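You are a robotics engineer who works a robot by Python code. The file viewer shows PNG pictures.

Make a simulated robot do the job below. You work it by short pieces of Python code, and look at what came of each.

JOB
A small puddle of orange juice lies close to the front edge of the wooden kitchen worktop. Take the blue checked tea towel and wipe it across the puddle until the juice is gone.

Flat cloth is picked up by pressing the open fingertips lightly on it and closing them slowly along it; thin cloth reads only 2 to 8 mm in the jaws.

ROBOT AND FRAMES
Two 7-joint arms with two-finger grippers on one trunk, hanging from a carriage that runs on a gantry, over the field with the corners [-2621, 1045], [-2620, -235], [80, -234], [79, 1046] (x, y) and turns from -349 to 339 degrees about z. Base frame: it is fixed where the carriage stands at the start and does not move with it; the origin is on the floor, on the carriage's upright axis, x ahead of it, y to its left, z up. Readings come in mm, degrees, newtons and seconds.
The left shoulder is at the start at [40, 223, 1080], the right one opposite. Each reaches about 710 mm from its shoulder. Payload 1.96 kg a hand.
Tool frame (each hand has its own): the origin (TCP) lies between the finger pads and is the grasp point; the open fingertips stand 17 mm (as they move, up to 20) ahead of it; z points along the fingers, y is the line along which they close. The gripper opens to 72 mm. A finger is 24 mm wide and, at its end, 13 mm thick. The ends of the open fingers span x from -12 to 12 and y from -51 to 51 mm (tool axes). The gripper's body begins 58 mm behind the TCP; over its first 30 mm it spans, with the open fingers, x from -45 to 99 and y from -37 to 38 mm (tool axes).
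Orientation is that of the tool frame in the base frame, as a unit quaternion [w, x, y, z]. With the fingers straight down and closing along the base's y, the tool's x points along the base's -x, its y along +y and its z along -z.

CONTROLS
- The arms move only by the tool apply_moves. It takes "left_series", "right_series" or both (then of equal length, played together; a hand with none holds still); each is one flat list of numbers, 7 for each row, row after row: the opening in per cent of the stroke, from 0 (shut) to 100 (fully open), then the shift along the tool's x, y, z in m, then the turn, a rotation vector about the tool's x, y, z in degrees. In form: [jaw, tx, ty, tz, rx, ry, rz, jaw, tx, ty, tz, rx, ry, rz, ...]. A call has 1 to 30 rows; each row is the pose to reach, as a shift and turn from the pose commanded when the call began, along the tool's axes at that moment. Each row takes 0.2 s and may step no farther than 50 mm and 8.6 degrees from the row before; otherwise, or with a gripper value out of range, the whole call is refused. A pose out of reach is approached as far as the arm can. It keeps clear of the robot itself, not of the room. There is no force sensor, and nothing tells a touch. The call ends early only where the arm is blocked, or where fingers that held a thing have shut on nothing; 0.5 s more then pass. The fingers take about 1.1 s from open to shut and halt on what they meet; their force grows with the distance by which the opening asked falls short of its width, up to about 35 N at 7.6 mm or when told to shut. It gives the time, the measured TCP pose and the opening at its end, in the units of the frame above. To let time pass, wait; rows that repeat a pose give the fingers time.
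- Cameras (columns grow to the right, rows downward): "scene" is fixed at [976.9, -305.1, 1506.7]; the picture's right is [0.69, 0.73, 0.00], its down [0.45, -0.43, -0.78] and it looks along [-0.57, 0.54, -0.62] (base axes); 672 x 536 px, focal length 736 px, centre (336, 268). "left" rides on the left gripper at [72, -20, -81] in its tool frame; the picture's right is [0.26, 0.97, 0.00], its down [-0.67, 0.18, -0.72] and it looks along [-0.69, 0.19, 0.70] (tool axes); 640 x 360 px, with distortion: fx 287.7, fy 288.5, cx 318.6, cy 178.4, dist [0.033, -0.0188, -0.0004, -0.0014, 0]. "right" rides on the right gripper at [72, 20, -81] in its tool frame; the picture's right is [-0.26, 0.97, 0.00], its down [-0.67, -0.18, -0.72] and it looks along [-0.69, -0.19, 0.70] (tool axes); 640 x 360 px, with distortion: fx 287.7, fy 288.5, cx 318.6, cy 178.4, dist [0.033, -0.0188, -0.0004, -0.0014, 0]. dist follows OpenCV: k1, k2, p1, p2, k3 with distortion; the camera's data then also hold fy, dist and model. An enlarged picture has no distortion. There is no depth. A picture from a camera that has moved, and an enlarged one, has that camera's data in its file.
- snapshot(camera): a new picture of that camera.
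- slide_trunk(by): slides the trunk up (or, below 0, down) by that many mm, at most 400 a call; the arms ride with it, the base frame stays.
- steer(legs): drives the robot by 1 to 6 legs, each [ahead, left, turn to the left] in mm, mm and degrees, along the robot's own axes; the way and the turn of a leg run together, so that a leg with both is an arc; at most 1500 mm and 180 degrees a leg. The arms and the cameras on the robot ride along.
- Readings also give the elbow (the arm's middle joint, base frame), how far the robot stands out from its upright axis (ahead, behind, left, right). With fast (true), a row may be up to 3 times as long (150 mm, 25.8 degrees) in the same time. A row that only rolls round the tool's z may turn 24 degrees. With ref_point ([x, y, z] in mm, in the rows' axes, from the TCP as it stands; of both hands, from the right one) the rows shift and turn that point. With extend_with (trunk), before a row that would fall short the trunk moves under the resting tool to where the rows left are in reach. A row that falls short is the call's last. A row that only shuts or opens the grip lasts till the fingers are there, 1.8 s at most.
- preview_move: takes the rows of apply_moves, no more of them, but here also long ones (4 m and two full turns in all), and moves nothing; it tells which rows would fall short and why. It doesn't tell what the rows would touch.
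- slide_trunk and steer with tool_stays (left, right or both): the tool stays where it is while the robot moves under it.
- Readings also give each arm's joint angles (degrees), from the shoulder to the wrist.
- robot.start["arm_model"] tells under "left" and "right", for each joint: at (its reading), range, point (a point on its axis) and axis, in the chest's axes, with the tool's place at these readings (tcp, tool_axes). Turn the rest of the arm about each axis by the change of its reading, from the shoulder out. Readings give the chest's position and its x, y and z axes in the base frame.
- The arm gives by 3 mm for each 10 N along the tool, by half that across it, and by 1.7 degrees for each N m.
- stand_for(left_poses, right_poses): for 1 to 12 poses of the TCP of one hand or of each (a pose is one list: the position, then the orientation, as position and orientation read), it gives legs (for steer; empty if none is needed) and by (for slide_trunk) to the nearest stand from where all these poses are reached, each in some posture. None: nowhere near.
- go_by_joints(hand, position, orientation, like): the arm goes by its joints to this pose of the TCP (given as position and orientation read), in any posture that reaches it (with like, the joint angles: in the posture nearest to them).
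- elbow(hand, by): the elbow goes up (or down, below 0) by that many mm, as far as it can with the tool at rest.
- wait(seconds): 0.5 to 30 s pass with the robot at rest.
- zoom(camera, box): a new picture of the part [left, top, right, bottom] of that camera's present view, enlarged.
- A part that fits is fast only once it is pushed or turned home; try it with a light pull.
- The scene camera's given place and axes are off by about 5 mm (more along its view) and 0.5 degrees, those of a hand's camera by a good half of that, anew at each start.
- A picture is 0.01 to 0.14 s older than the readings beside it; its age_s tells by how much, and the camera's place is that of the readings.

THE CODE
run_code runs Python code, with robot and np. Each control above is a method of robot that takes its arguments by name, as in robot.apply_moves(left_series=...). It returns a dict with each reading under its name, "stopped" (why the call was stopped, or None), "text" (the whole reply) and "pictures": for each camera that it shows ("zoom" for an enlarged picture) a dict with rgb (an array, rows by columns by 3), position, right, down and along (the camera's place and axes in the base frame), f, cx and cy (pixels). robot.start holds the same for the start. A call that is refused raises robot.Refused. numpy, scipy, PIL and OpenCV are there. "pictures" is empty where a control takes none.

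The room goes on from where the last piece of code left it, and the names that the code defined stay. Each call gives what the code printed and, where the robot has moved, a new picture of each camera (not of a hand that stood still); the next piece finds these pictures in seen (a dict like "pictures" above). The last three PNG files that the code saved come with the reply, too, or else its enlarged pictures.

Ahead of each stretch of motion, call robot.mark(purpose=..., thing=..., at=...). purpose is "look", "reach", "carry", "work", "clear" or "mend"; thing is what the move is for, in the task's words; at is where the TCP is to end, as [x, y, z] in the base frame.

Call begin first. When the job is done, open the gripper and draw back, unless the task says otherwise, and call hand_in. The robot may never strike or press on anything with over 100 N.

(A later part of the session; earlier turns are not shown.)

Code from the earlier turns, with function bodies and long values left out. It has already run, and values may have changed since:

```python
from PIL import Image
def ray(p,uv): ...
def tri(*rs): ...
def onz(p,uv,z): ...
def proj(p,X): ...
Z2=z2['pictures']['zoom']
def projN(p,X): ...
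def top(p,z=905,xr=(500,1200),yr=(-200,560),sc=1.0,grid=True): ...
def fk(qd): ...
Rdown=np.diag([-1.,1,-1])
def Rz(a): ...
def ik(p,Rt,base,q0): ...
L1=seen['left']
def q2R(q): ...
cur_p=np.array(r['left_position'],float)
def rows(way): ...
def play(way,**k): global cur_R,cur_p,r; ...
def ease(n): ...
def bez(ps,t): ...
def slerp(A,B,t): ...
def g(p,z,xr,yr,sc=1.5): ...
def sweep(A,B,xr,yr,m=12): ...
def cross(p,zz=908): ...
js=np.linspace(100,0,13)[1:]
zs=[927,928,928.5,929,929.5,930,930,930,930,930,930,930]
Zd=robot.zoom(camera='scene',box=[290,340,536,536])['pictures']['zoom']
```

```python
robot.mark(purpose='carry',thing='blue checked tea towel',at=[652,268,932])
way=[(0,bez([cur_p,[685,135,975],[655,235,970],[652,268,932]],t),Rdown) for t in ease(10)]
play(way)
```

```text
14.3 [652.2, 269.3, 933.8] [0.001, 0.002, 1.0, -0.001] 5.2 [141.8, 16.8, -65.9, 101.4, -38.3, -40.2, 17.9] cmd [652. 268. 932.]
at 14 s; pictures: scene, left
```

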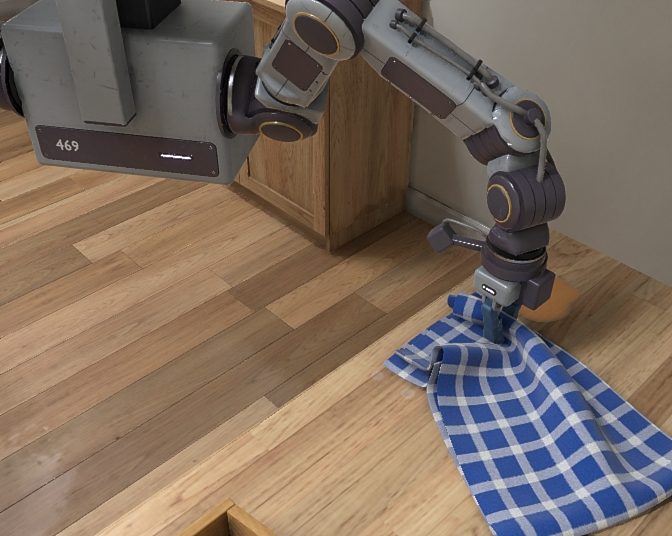

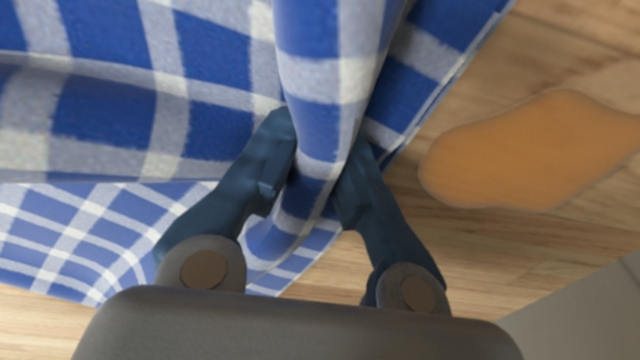

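```python
def tops(xr=(520,960),yr=(20,540)):
    Image.fromarray(np.hstack([top(p,909,xr,yr,1.2) for p in (seen['left'],seen['scene'])])).save('t.png')
tops()
Image.fromarray(robot.zoom(camera='scene',box=[370,240,620,440])['pictures']['zoom']['rgb']).save('z.png')
```

```text
at 14 s; pictures: t.png, z.png
```

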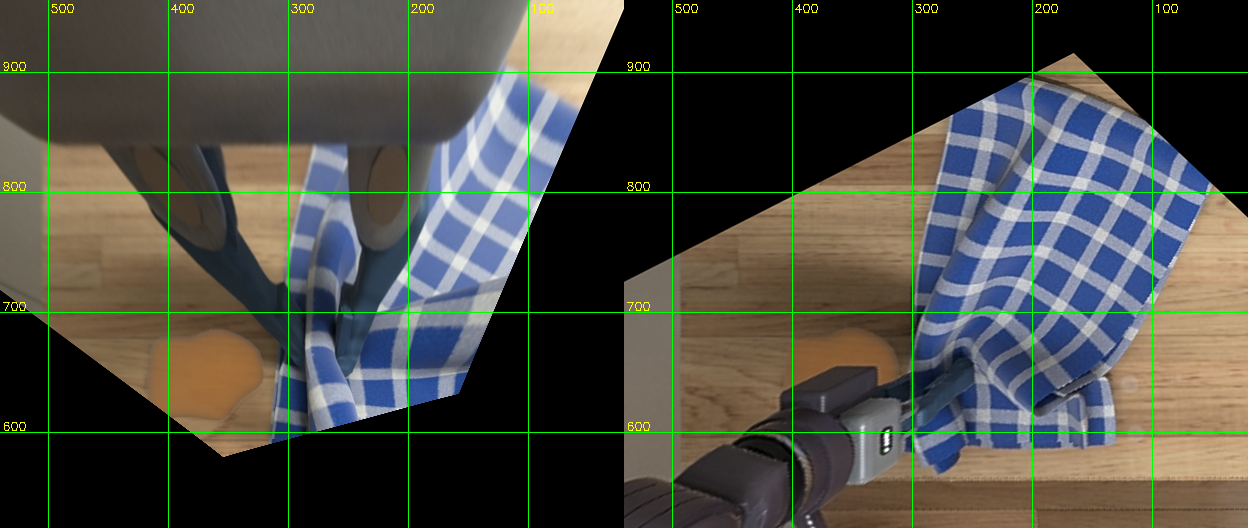

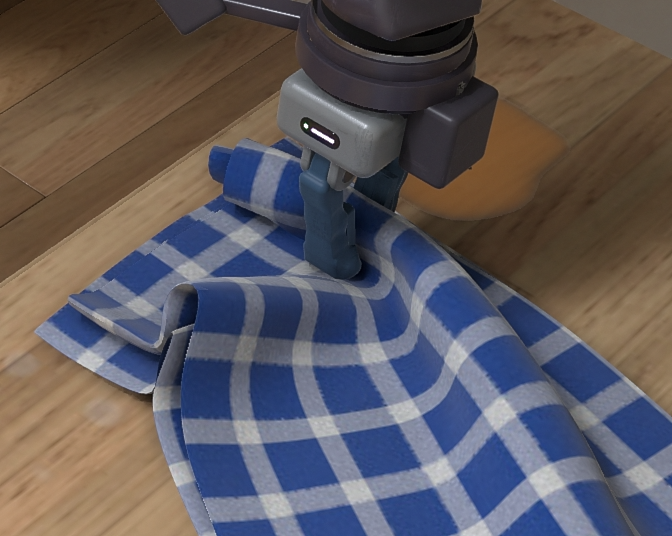

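```python
robot.mark(purpose='work',thing='puddle of orange juice',at=[652,432,933])
def trap(n,a=2):
    v=np.minimum(np.minimum(np.arange(1,n+1),np.arange(n,0,-1))/(a+1),1);return np.cumsum(v)/v.sum()
way=[(0,bez([[652,268,932.5],[646,350,932.5],[652,432,932.5]],t),Rdown) for t in trap(16)]
play(way)
tops(yr=(60,580))
Image.fromarray(robot.zoom(camera='scene',box=[422,200,672,400])['pictures']['zoom']['rgb']).save('z.png')
```

```text
17.8 [653.4, 429.8, 934.1] [0.001, 0.002, 1.0, -0.001] 5.2 [149.4, 36.0, -86.8, 90.3, -41.9, -43.9, -0.8] cmd [652.  432.  932.5]
at 18 s; pictures: scene, left, t.png, z.png
```

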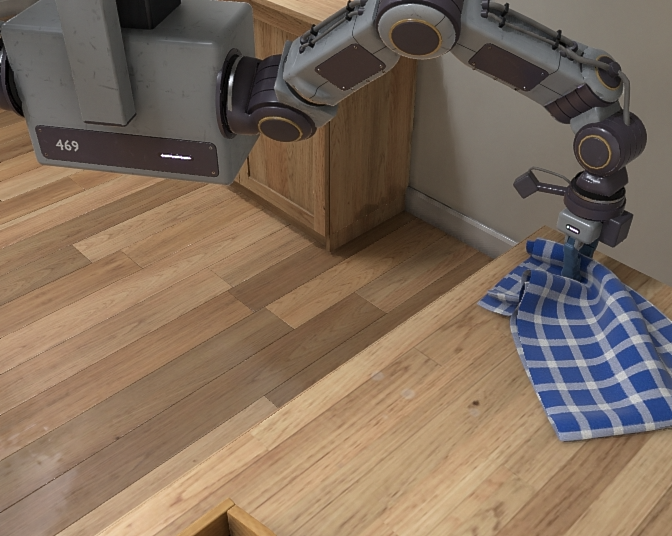

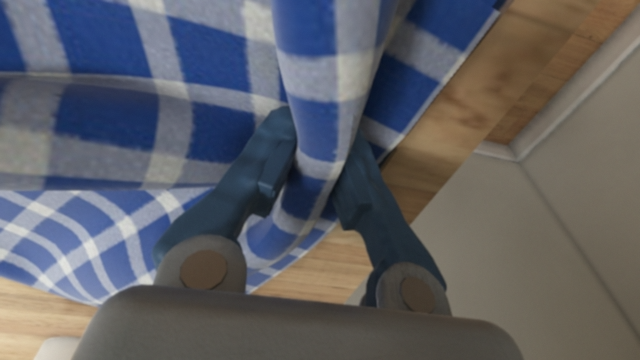

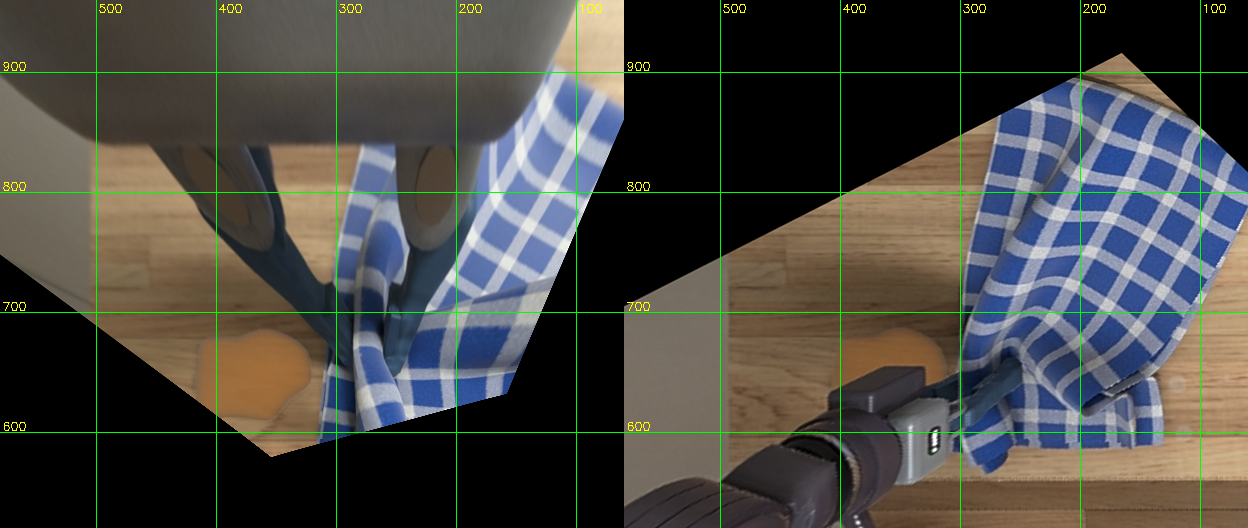

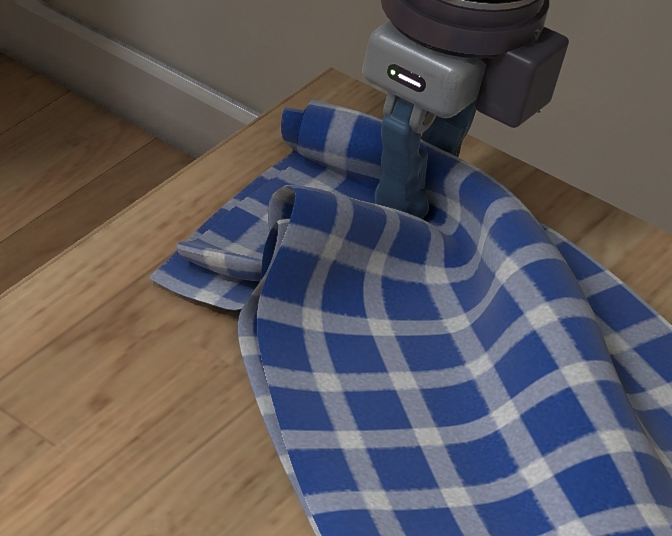

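```python
def tops(xr=(520,960),yr=(20,540)):
    ps=[robot.snapshot(camera=c)['pictures'][c] for c in ('left','scene')]
    Image.fromarray(np.hstack([top(p,909,xr,yr,1.2) for p in ps])).save('t.png')
robot.mark(purpose='work',thing='puddle of orange juice',at=[662,262,933])
way=[(0,bez([[652,432,932.5],[658,350,932.5],[662,262,932.5]],t),Rdown) for t in trap(16)]
play(way)
tops()
Image.fromarray(robot.zoom(camera='left',box=[340,50,640,240])['pictures']['zoom']['rgb']).save('z2.png')
Image.fromarray(robot.zoom(camera='scene',box=[422,200,672,400])['pictures']['zoom']['rgb']).save('z.png')
```

```text
21.4 [662.5, 264.9, 933.9] [0.0, 0.001, 1.0, 0.002] 5.2 [141.2, 17.9, -64.3, 98.2, -37.8, -41.7, 19.6] cmd [662.  262.  932.5]
at 22 s; pictures: scene, left, t.png, z2.png, z.png
```

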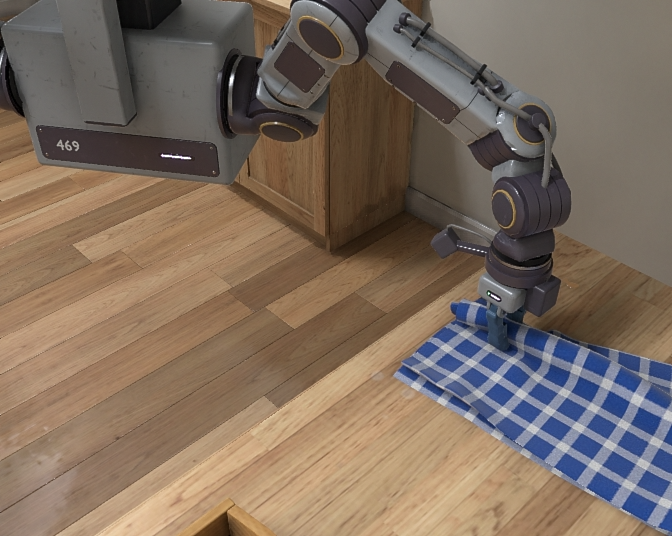

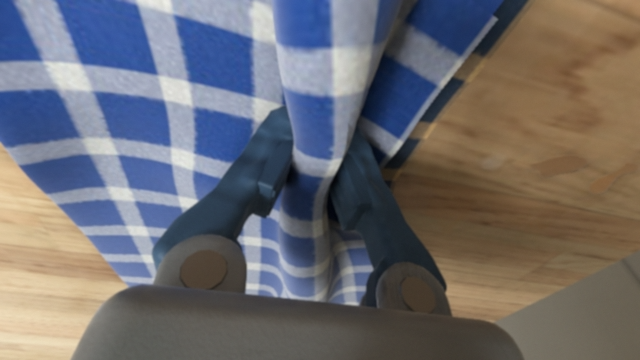

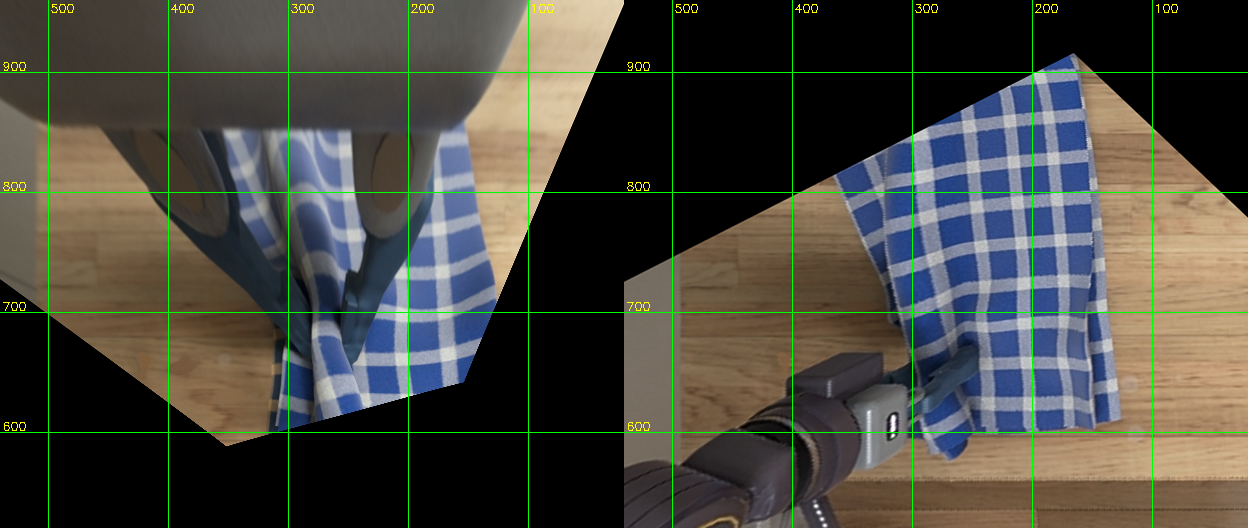

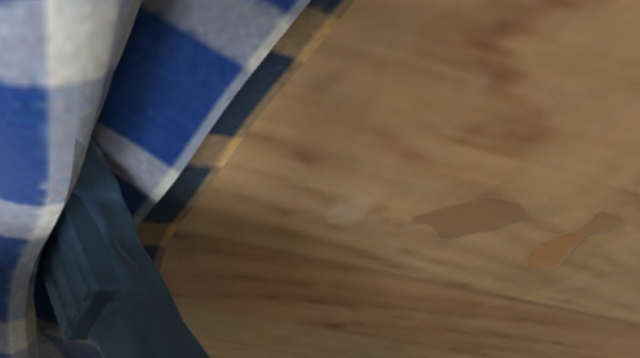

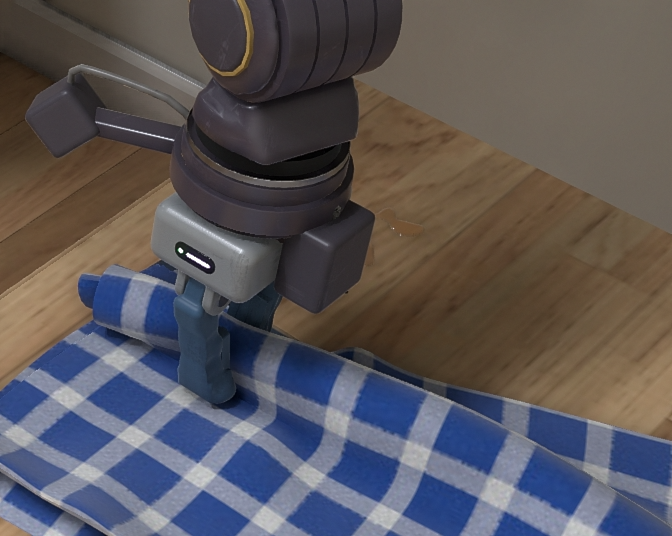

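```python
Ze=robot.zoom(camera='left',box=[460,110,640,211])['pictures']['zoom']
Image.fromarray(np.clip(Ze['rgb']*1.5,0,255).astype(np.uint8)).save('z2.png')
Zf=robot.zoom(camera='left',box=[320,0,640,260])['pictures']['zoom']
Image.fromarray(np.hstack([np.clip(top(p,909,(550,740),(290,510),2.8)*k,0,255).astype(np.uint8) for p,k in ((Zf,1.5),(Z2,1.2))])).save('t.png')
for uv in [(492,163),(533,168),(585,163),(597,188),(635,168)]: print(onz(seen['left'],uv,909).round())
```

```text
[662. 353. 909.]
[660. 376. 909.]
[650. 398. 909.]
[663. 421. 909.]
[646. 426. 909.]
at 22 s; pictures: z2.png, t.png
```

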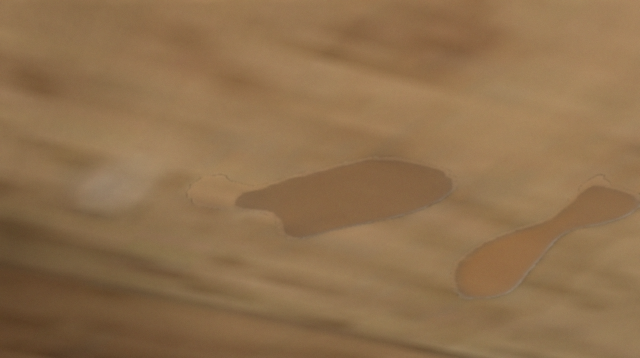

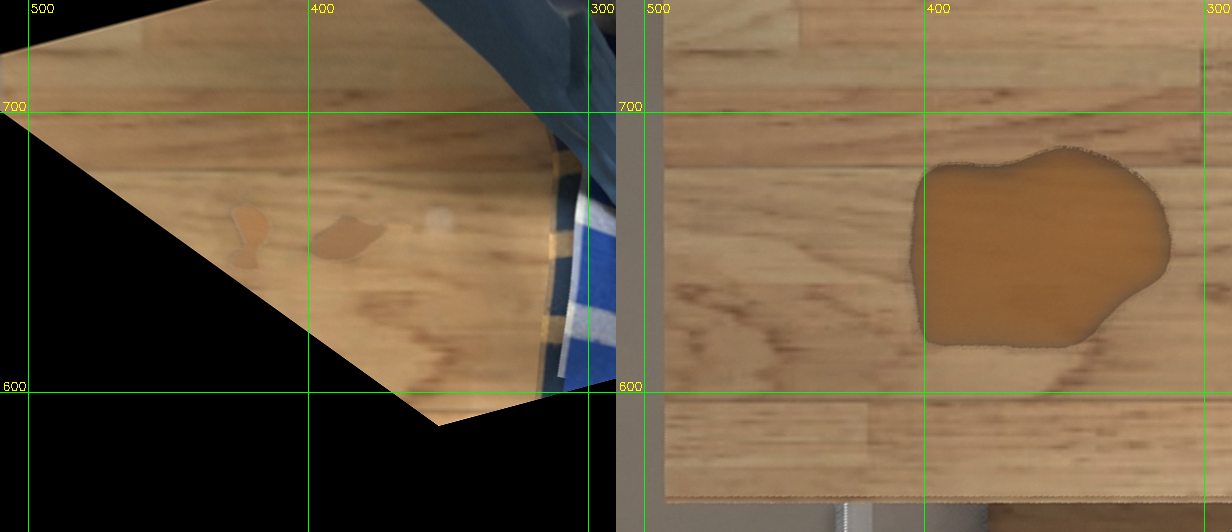

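```python
from scipy.interpolate import CubicSpline
def spline(pts,ts):
    pts=np.array(pts,float);d=np.r_[0,np.cumsum(np.linalg.norm(np.diff(pts,axis=0),axis=1))]
    return CubicSpline(d/d[-1],pts,bc_type='natural')(ts)
xy=spline([[662,262],[636,310],[625,370],[628,425],[658,450],[688,425],[692,360],[690,262]],trap(30))
print(xy.max(0),xy.min(0))
robot.mark(purpose='work',thing='puddle of orange juice',at=[690,262,934])
play([(0,[a,b,934.3],Rdown) for a,b in xy])
def inspect():
    Zf=robot.zoom(camera='left',box=[320,0,640,260])['pictures']['zoom']
    Zs=robot.zoom(camera='scene',box=[470,200,672,380])['pictures']['zoom']
    Image.fromarray(np.hstack([np.clip(top(p,909,(550,760),(290,510),2.8)*k,0,255).astype(np.uint8) for p,k in ((Zf,1.4),(Zs,1.3))])).save('t.png')
    Image.fromarray(np.clip(robot.zoom(camera='left',box=[400,40,640,175])['pictures']['zoom']['rgb']*1.4,0,255).astype(np.uint8)).save('z2.png')
    Image.fromarray(Zs['rgb']).save('z.png')
inspect()
```

```text
[694.86455919 449.66790186] [622.45871692 262.        ]
27.9 [692.1, 262.6, 933.9] [0.0, 0.002, 1.0, 0.001] 5.2 [141.3, 23.6, -60.3, 88.7, -34.5, -46.8, 20.6] cmd [690.  262.  934.3]
at 28 s; pictures: scene, left, t.png, z2.png, z.png
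```

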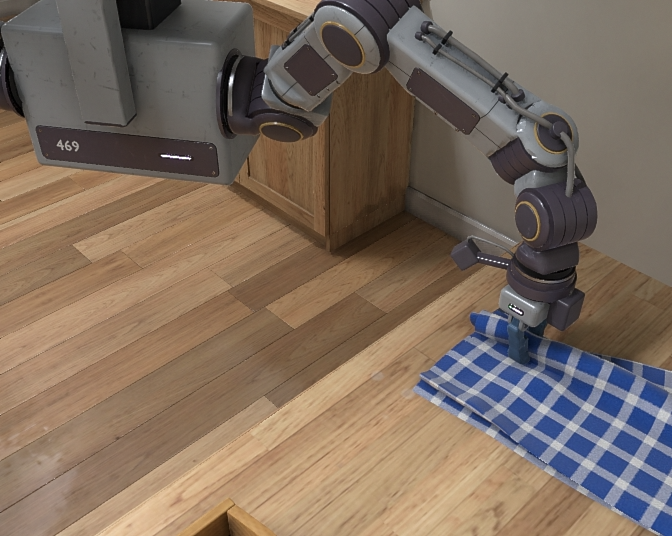

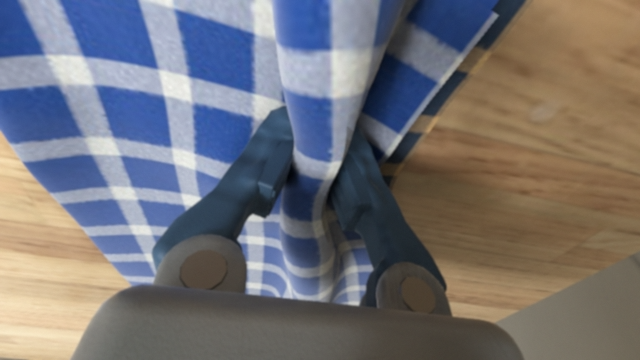

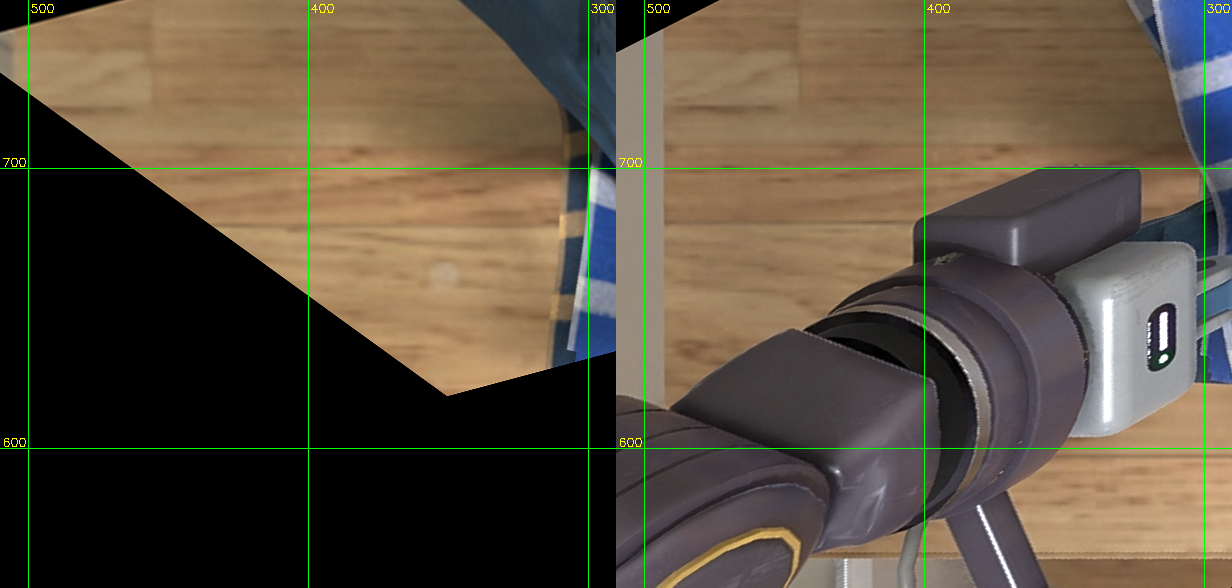

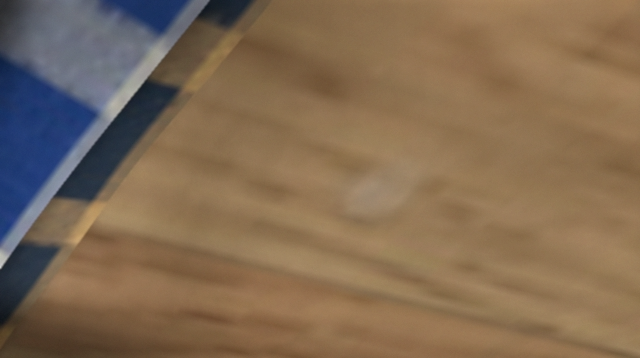

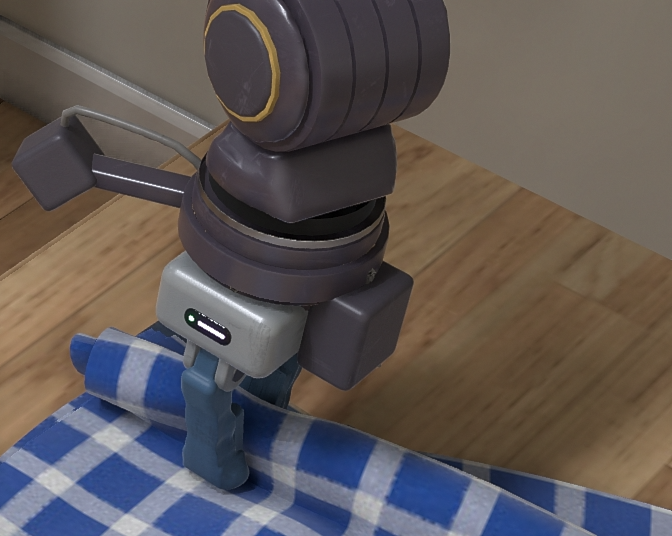

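```python
robot.mark(purpose='carry',thing='blue checked tea towel',at=[678,105,936])
play([(0,bez([cur_p,[684,235,958],[678,135,958],[678,105,936]],t),Rdown) for t in ease(10)])
Zs=robot.zoom(camera='scene',box=[470,200,672,380])['pictures']['zoom']
Image.fromarray(np.hstack([Zs['rgb'],Z2['rgb']])).save('z.png')
Image.fromarray(robot.zoom(camera='scene',box=[490,235,620,339])['pictures']['zoom']['rgb']).save('z3.png')
Image.fromarray(robot.zoom(camera='left',box=[370,90,640,280])['pictures']['zoom']['rgb']).save('z2.png')
```

```text
30.2 [679.6, 107.0, 938.4] [0.002, 0.001, 1.0, 0.001] 5.2 [136.0, 14.0, -38.9, 81.6, -28.6, -51.7, 40.2] cmd [678. 105. 936.]
at 31 s; pictures: scene, left, z.png, z3.png, z2.png
```

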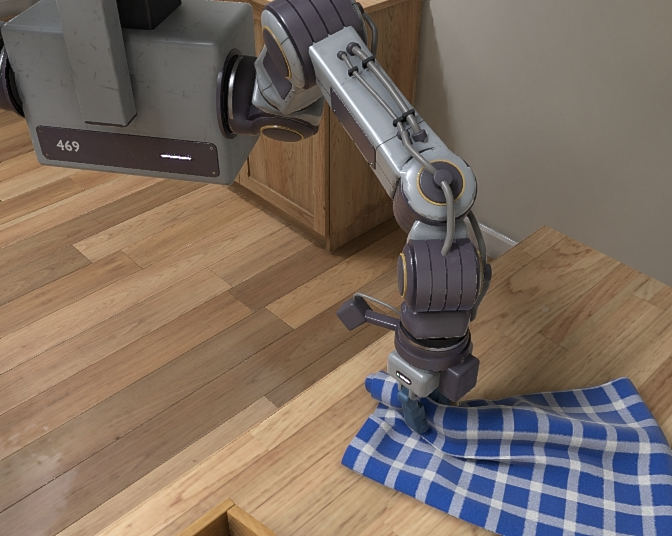

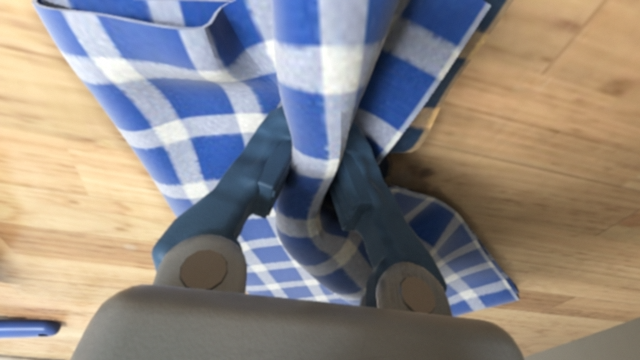

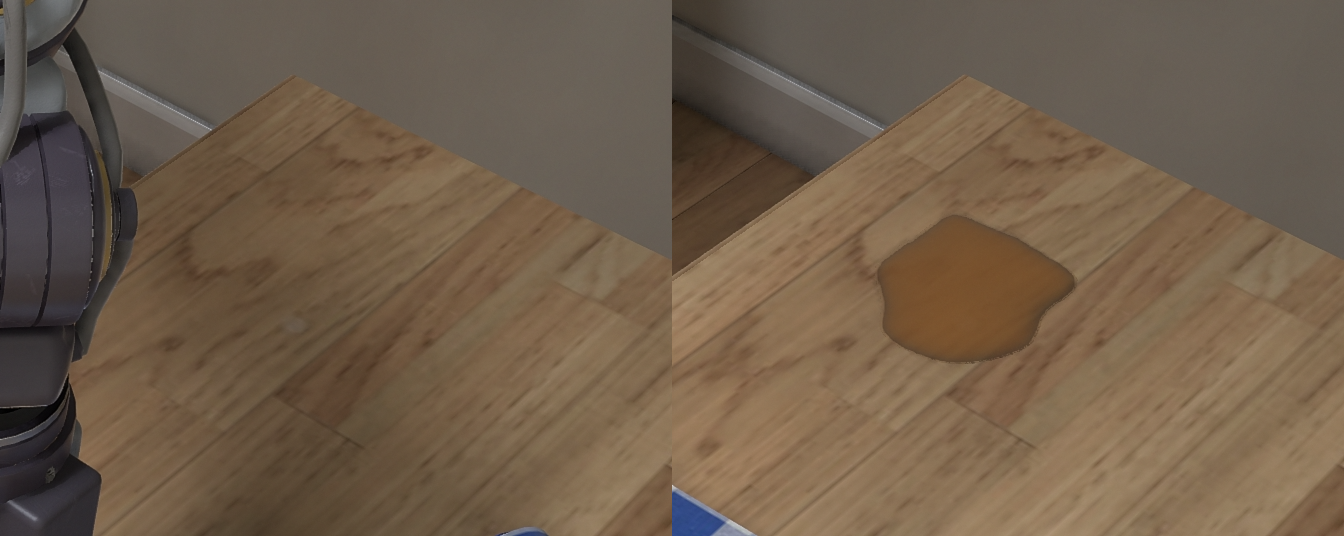

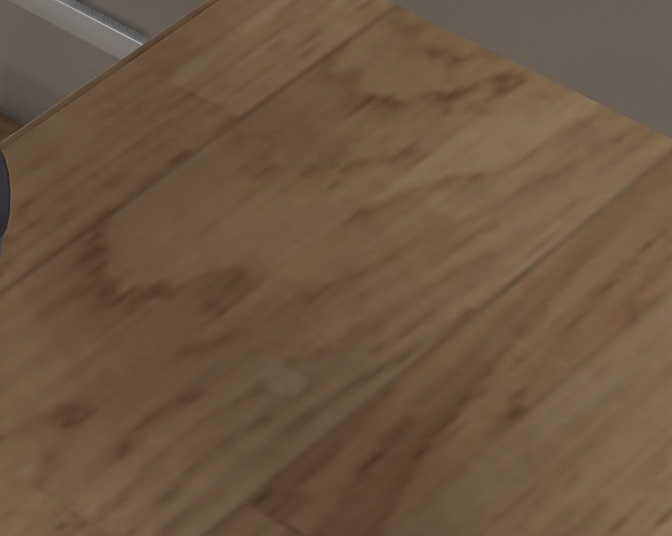

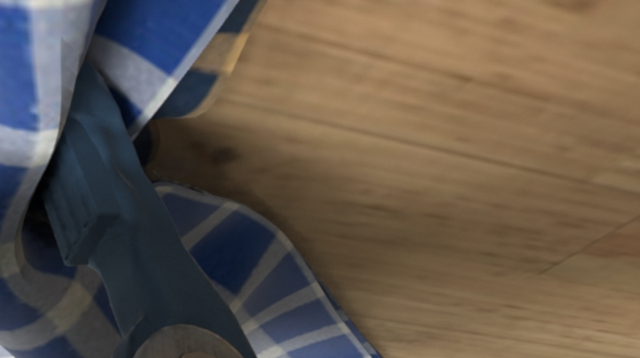

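```python
robot.mark(purpose='clear',thing='blue checked tea towel',at=[560,70,1110])
way=[(20,[678,105,939],Rdown),(40,[678,105,941],Rdown),(60,[678,105,944],Rdown),(80,[678,105,949],Rdown)]
way+=[(100,bez([[678,105,949],[678,105,1070],[560,70,1110]],t),slerp(Rdown,Rz(-20)@Rdown,t*t)) for t in trap(9)]
play(way)
Image.fromarray(robot.zoom(camera='scene',box=[380,210,672,443])['pictures']['zoom']['rgb']).save('z.png')
Lf=robot.snapshot(camera='left')['pictures']['left']
Image.fromarray(np.hstack([top(p,909,(540,1200),(-220,520),0.85) for p in (Lf,L1)])).save('t.png')
```

```text
33.9 [560.5, 72.1, 1108.4] [0.003, 0.173, 0.985, 0.002] 71.8 [164.6, -2.8, -33.7, 92.6, -36.7, -72.4, 38.0] cmd [ 560.   70. 1110.]
at 34 s; pictures: scene, left, z.png, t.png
```

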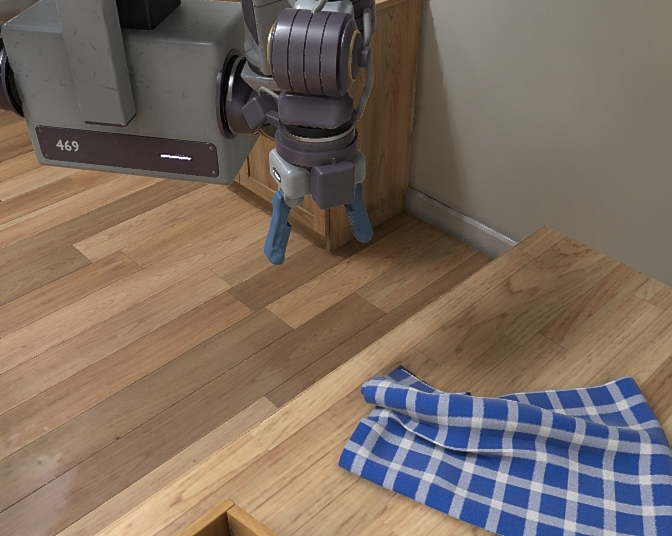

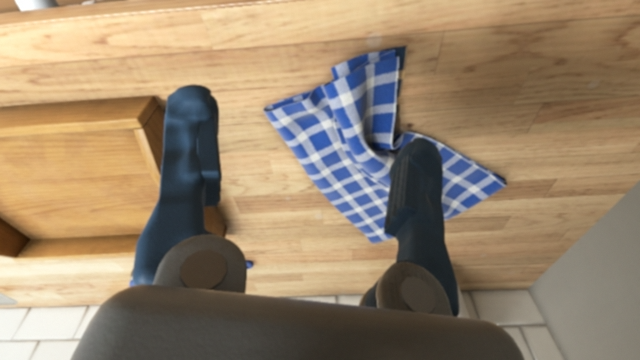

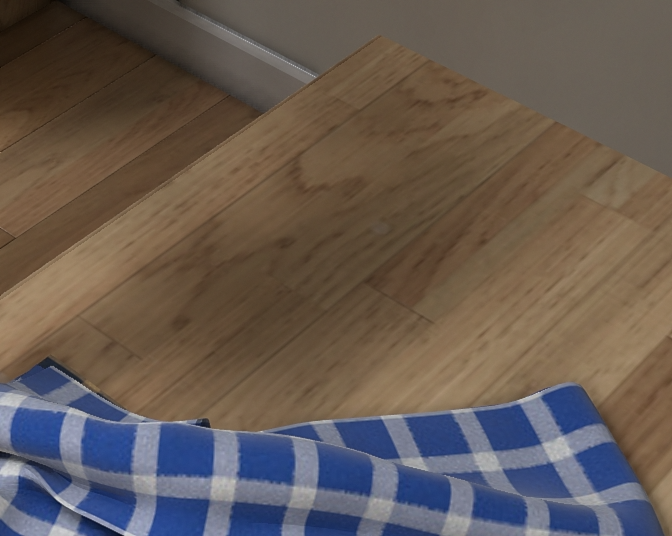

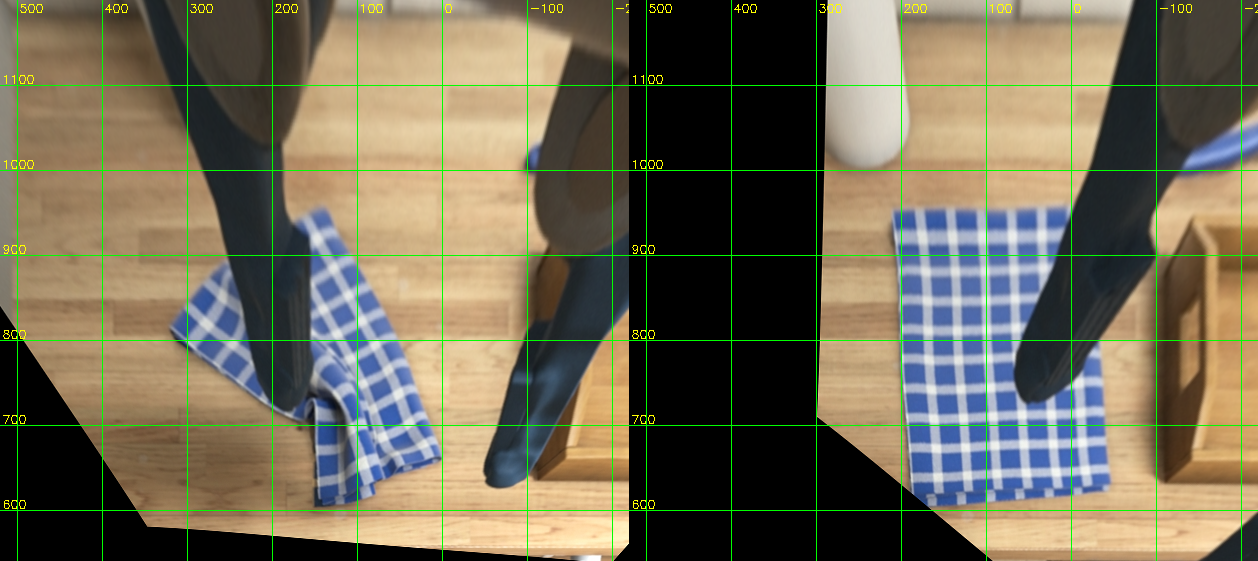

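```python
robot.zoom(camera='left',box=[380,20,640,166])
robot.zoom(camera='left',box=[340,220,540,332])
robot.zoom(camera='scene',box=[400,260,560,388])
print(proj(Lf,[1055,250,909]),proj(Lf,[1055,250,1000]))
```

```text
[424.73152904 266.2769827 ] [437.91010385 312.96101735]
at 34 s; pictures: 053_zoom.png, 054_zoom.png, 055_zoom.png
```

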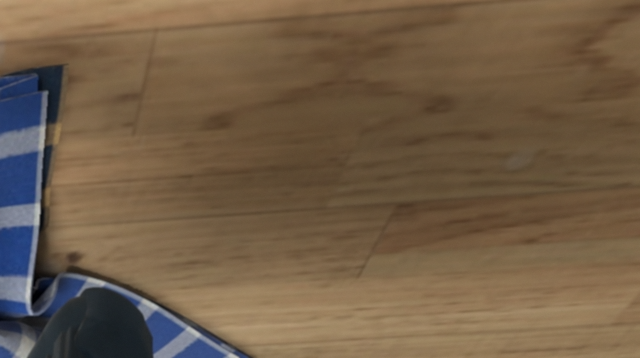

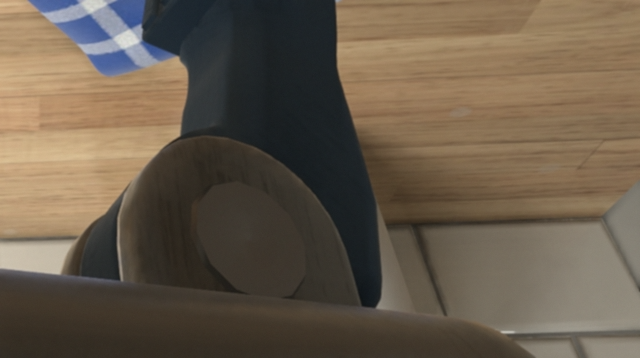

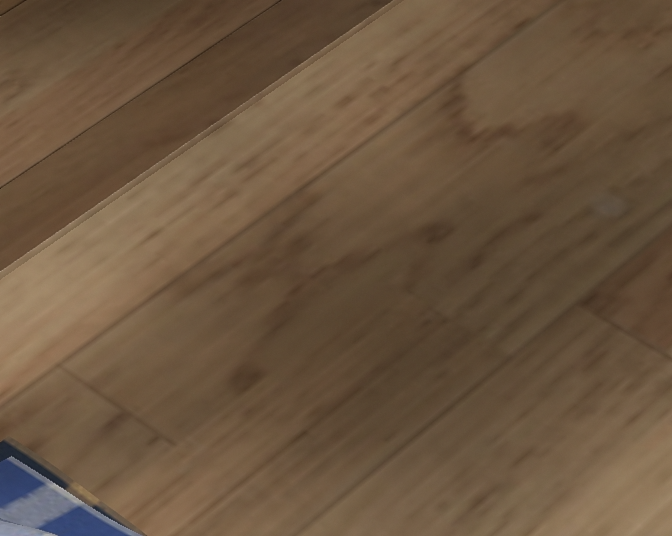

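Request:
hand_in()

```text
Handed in.
```

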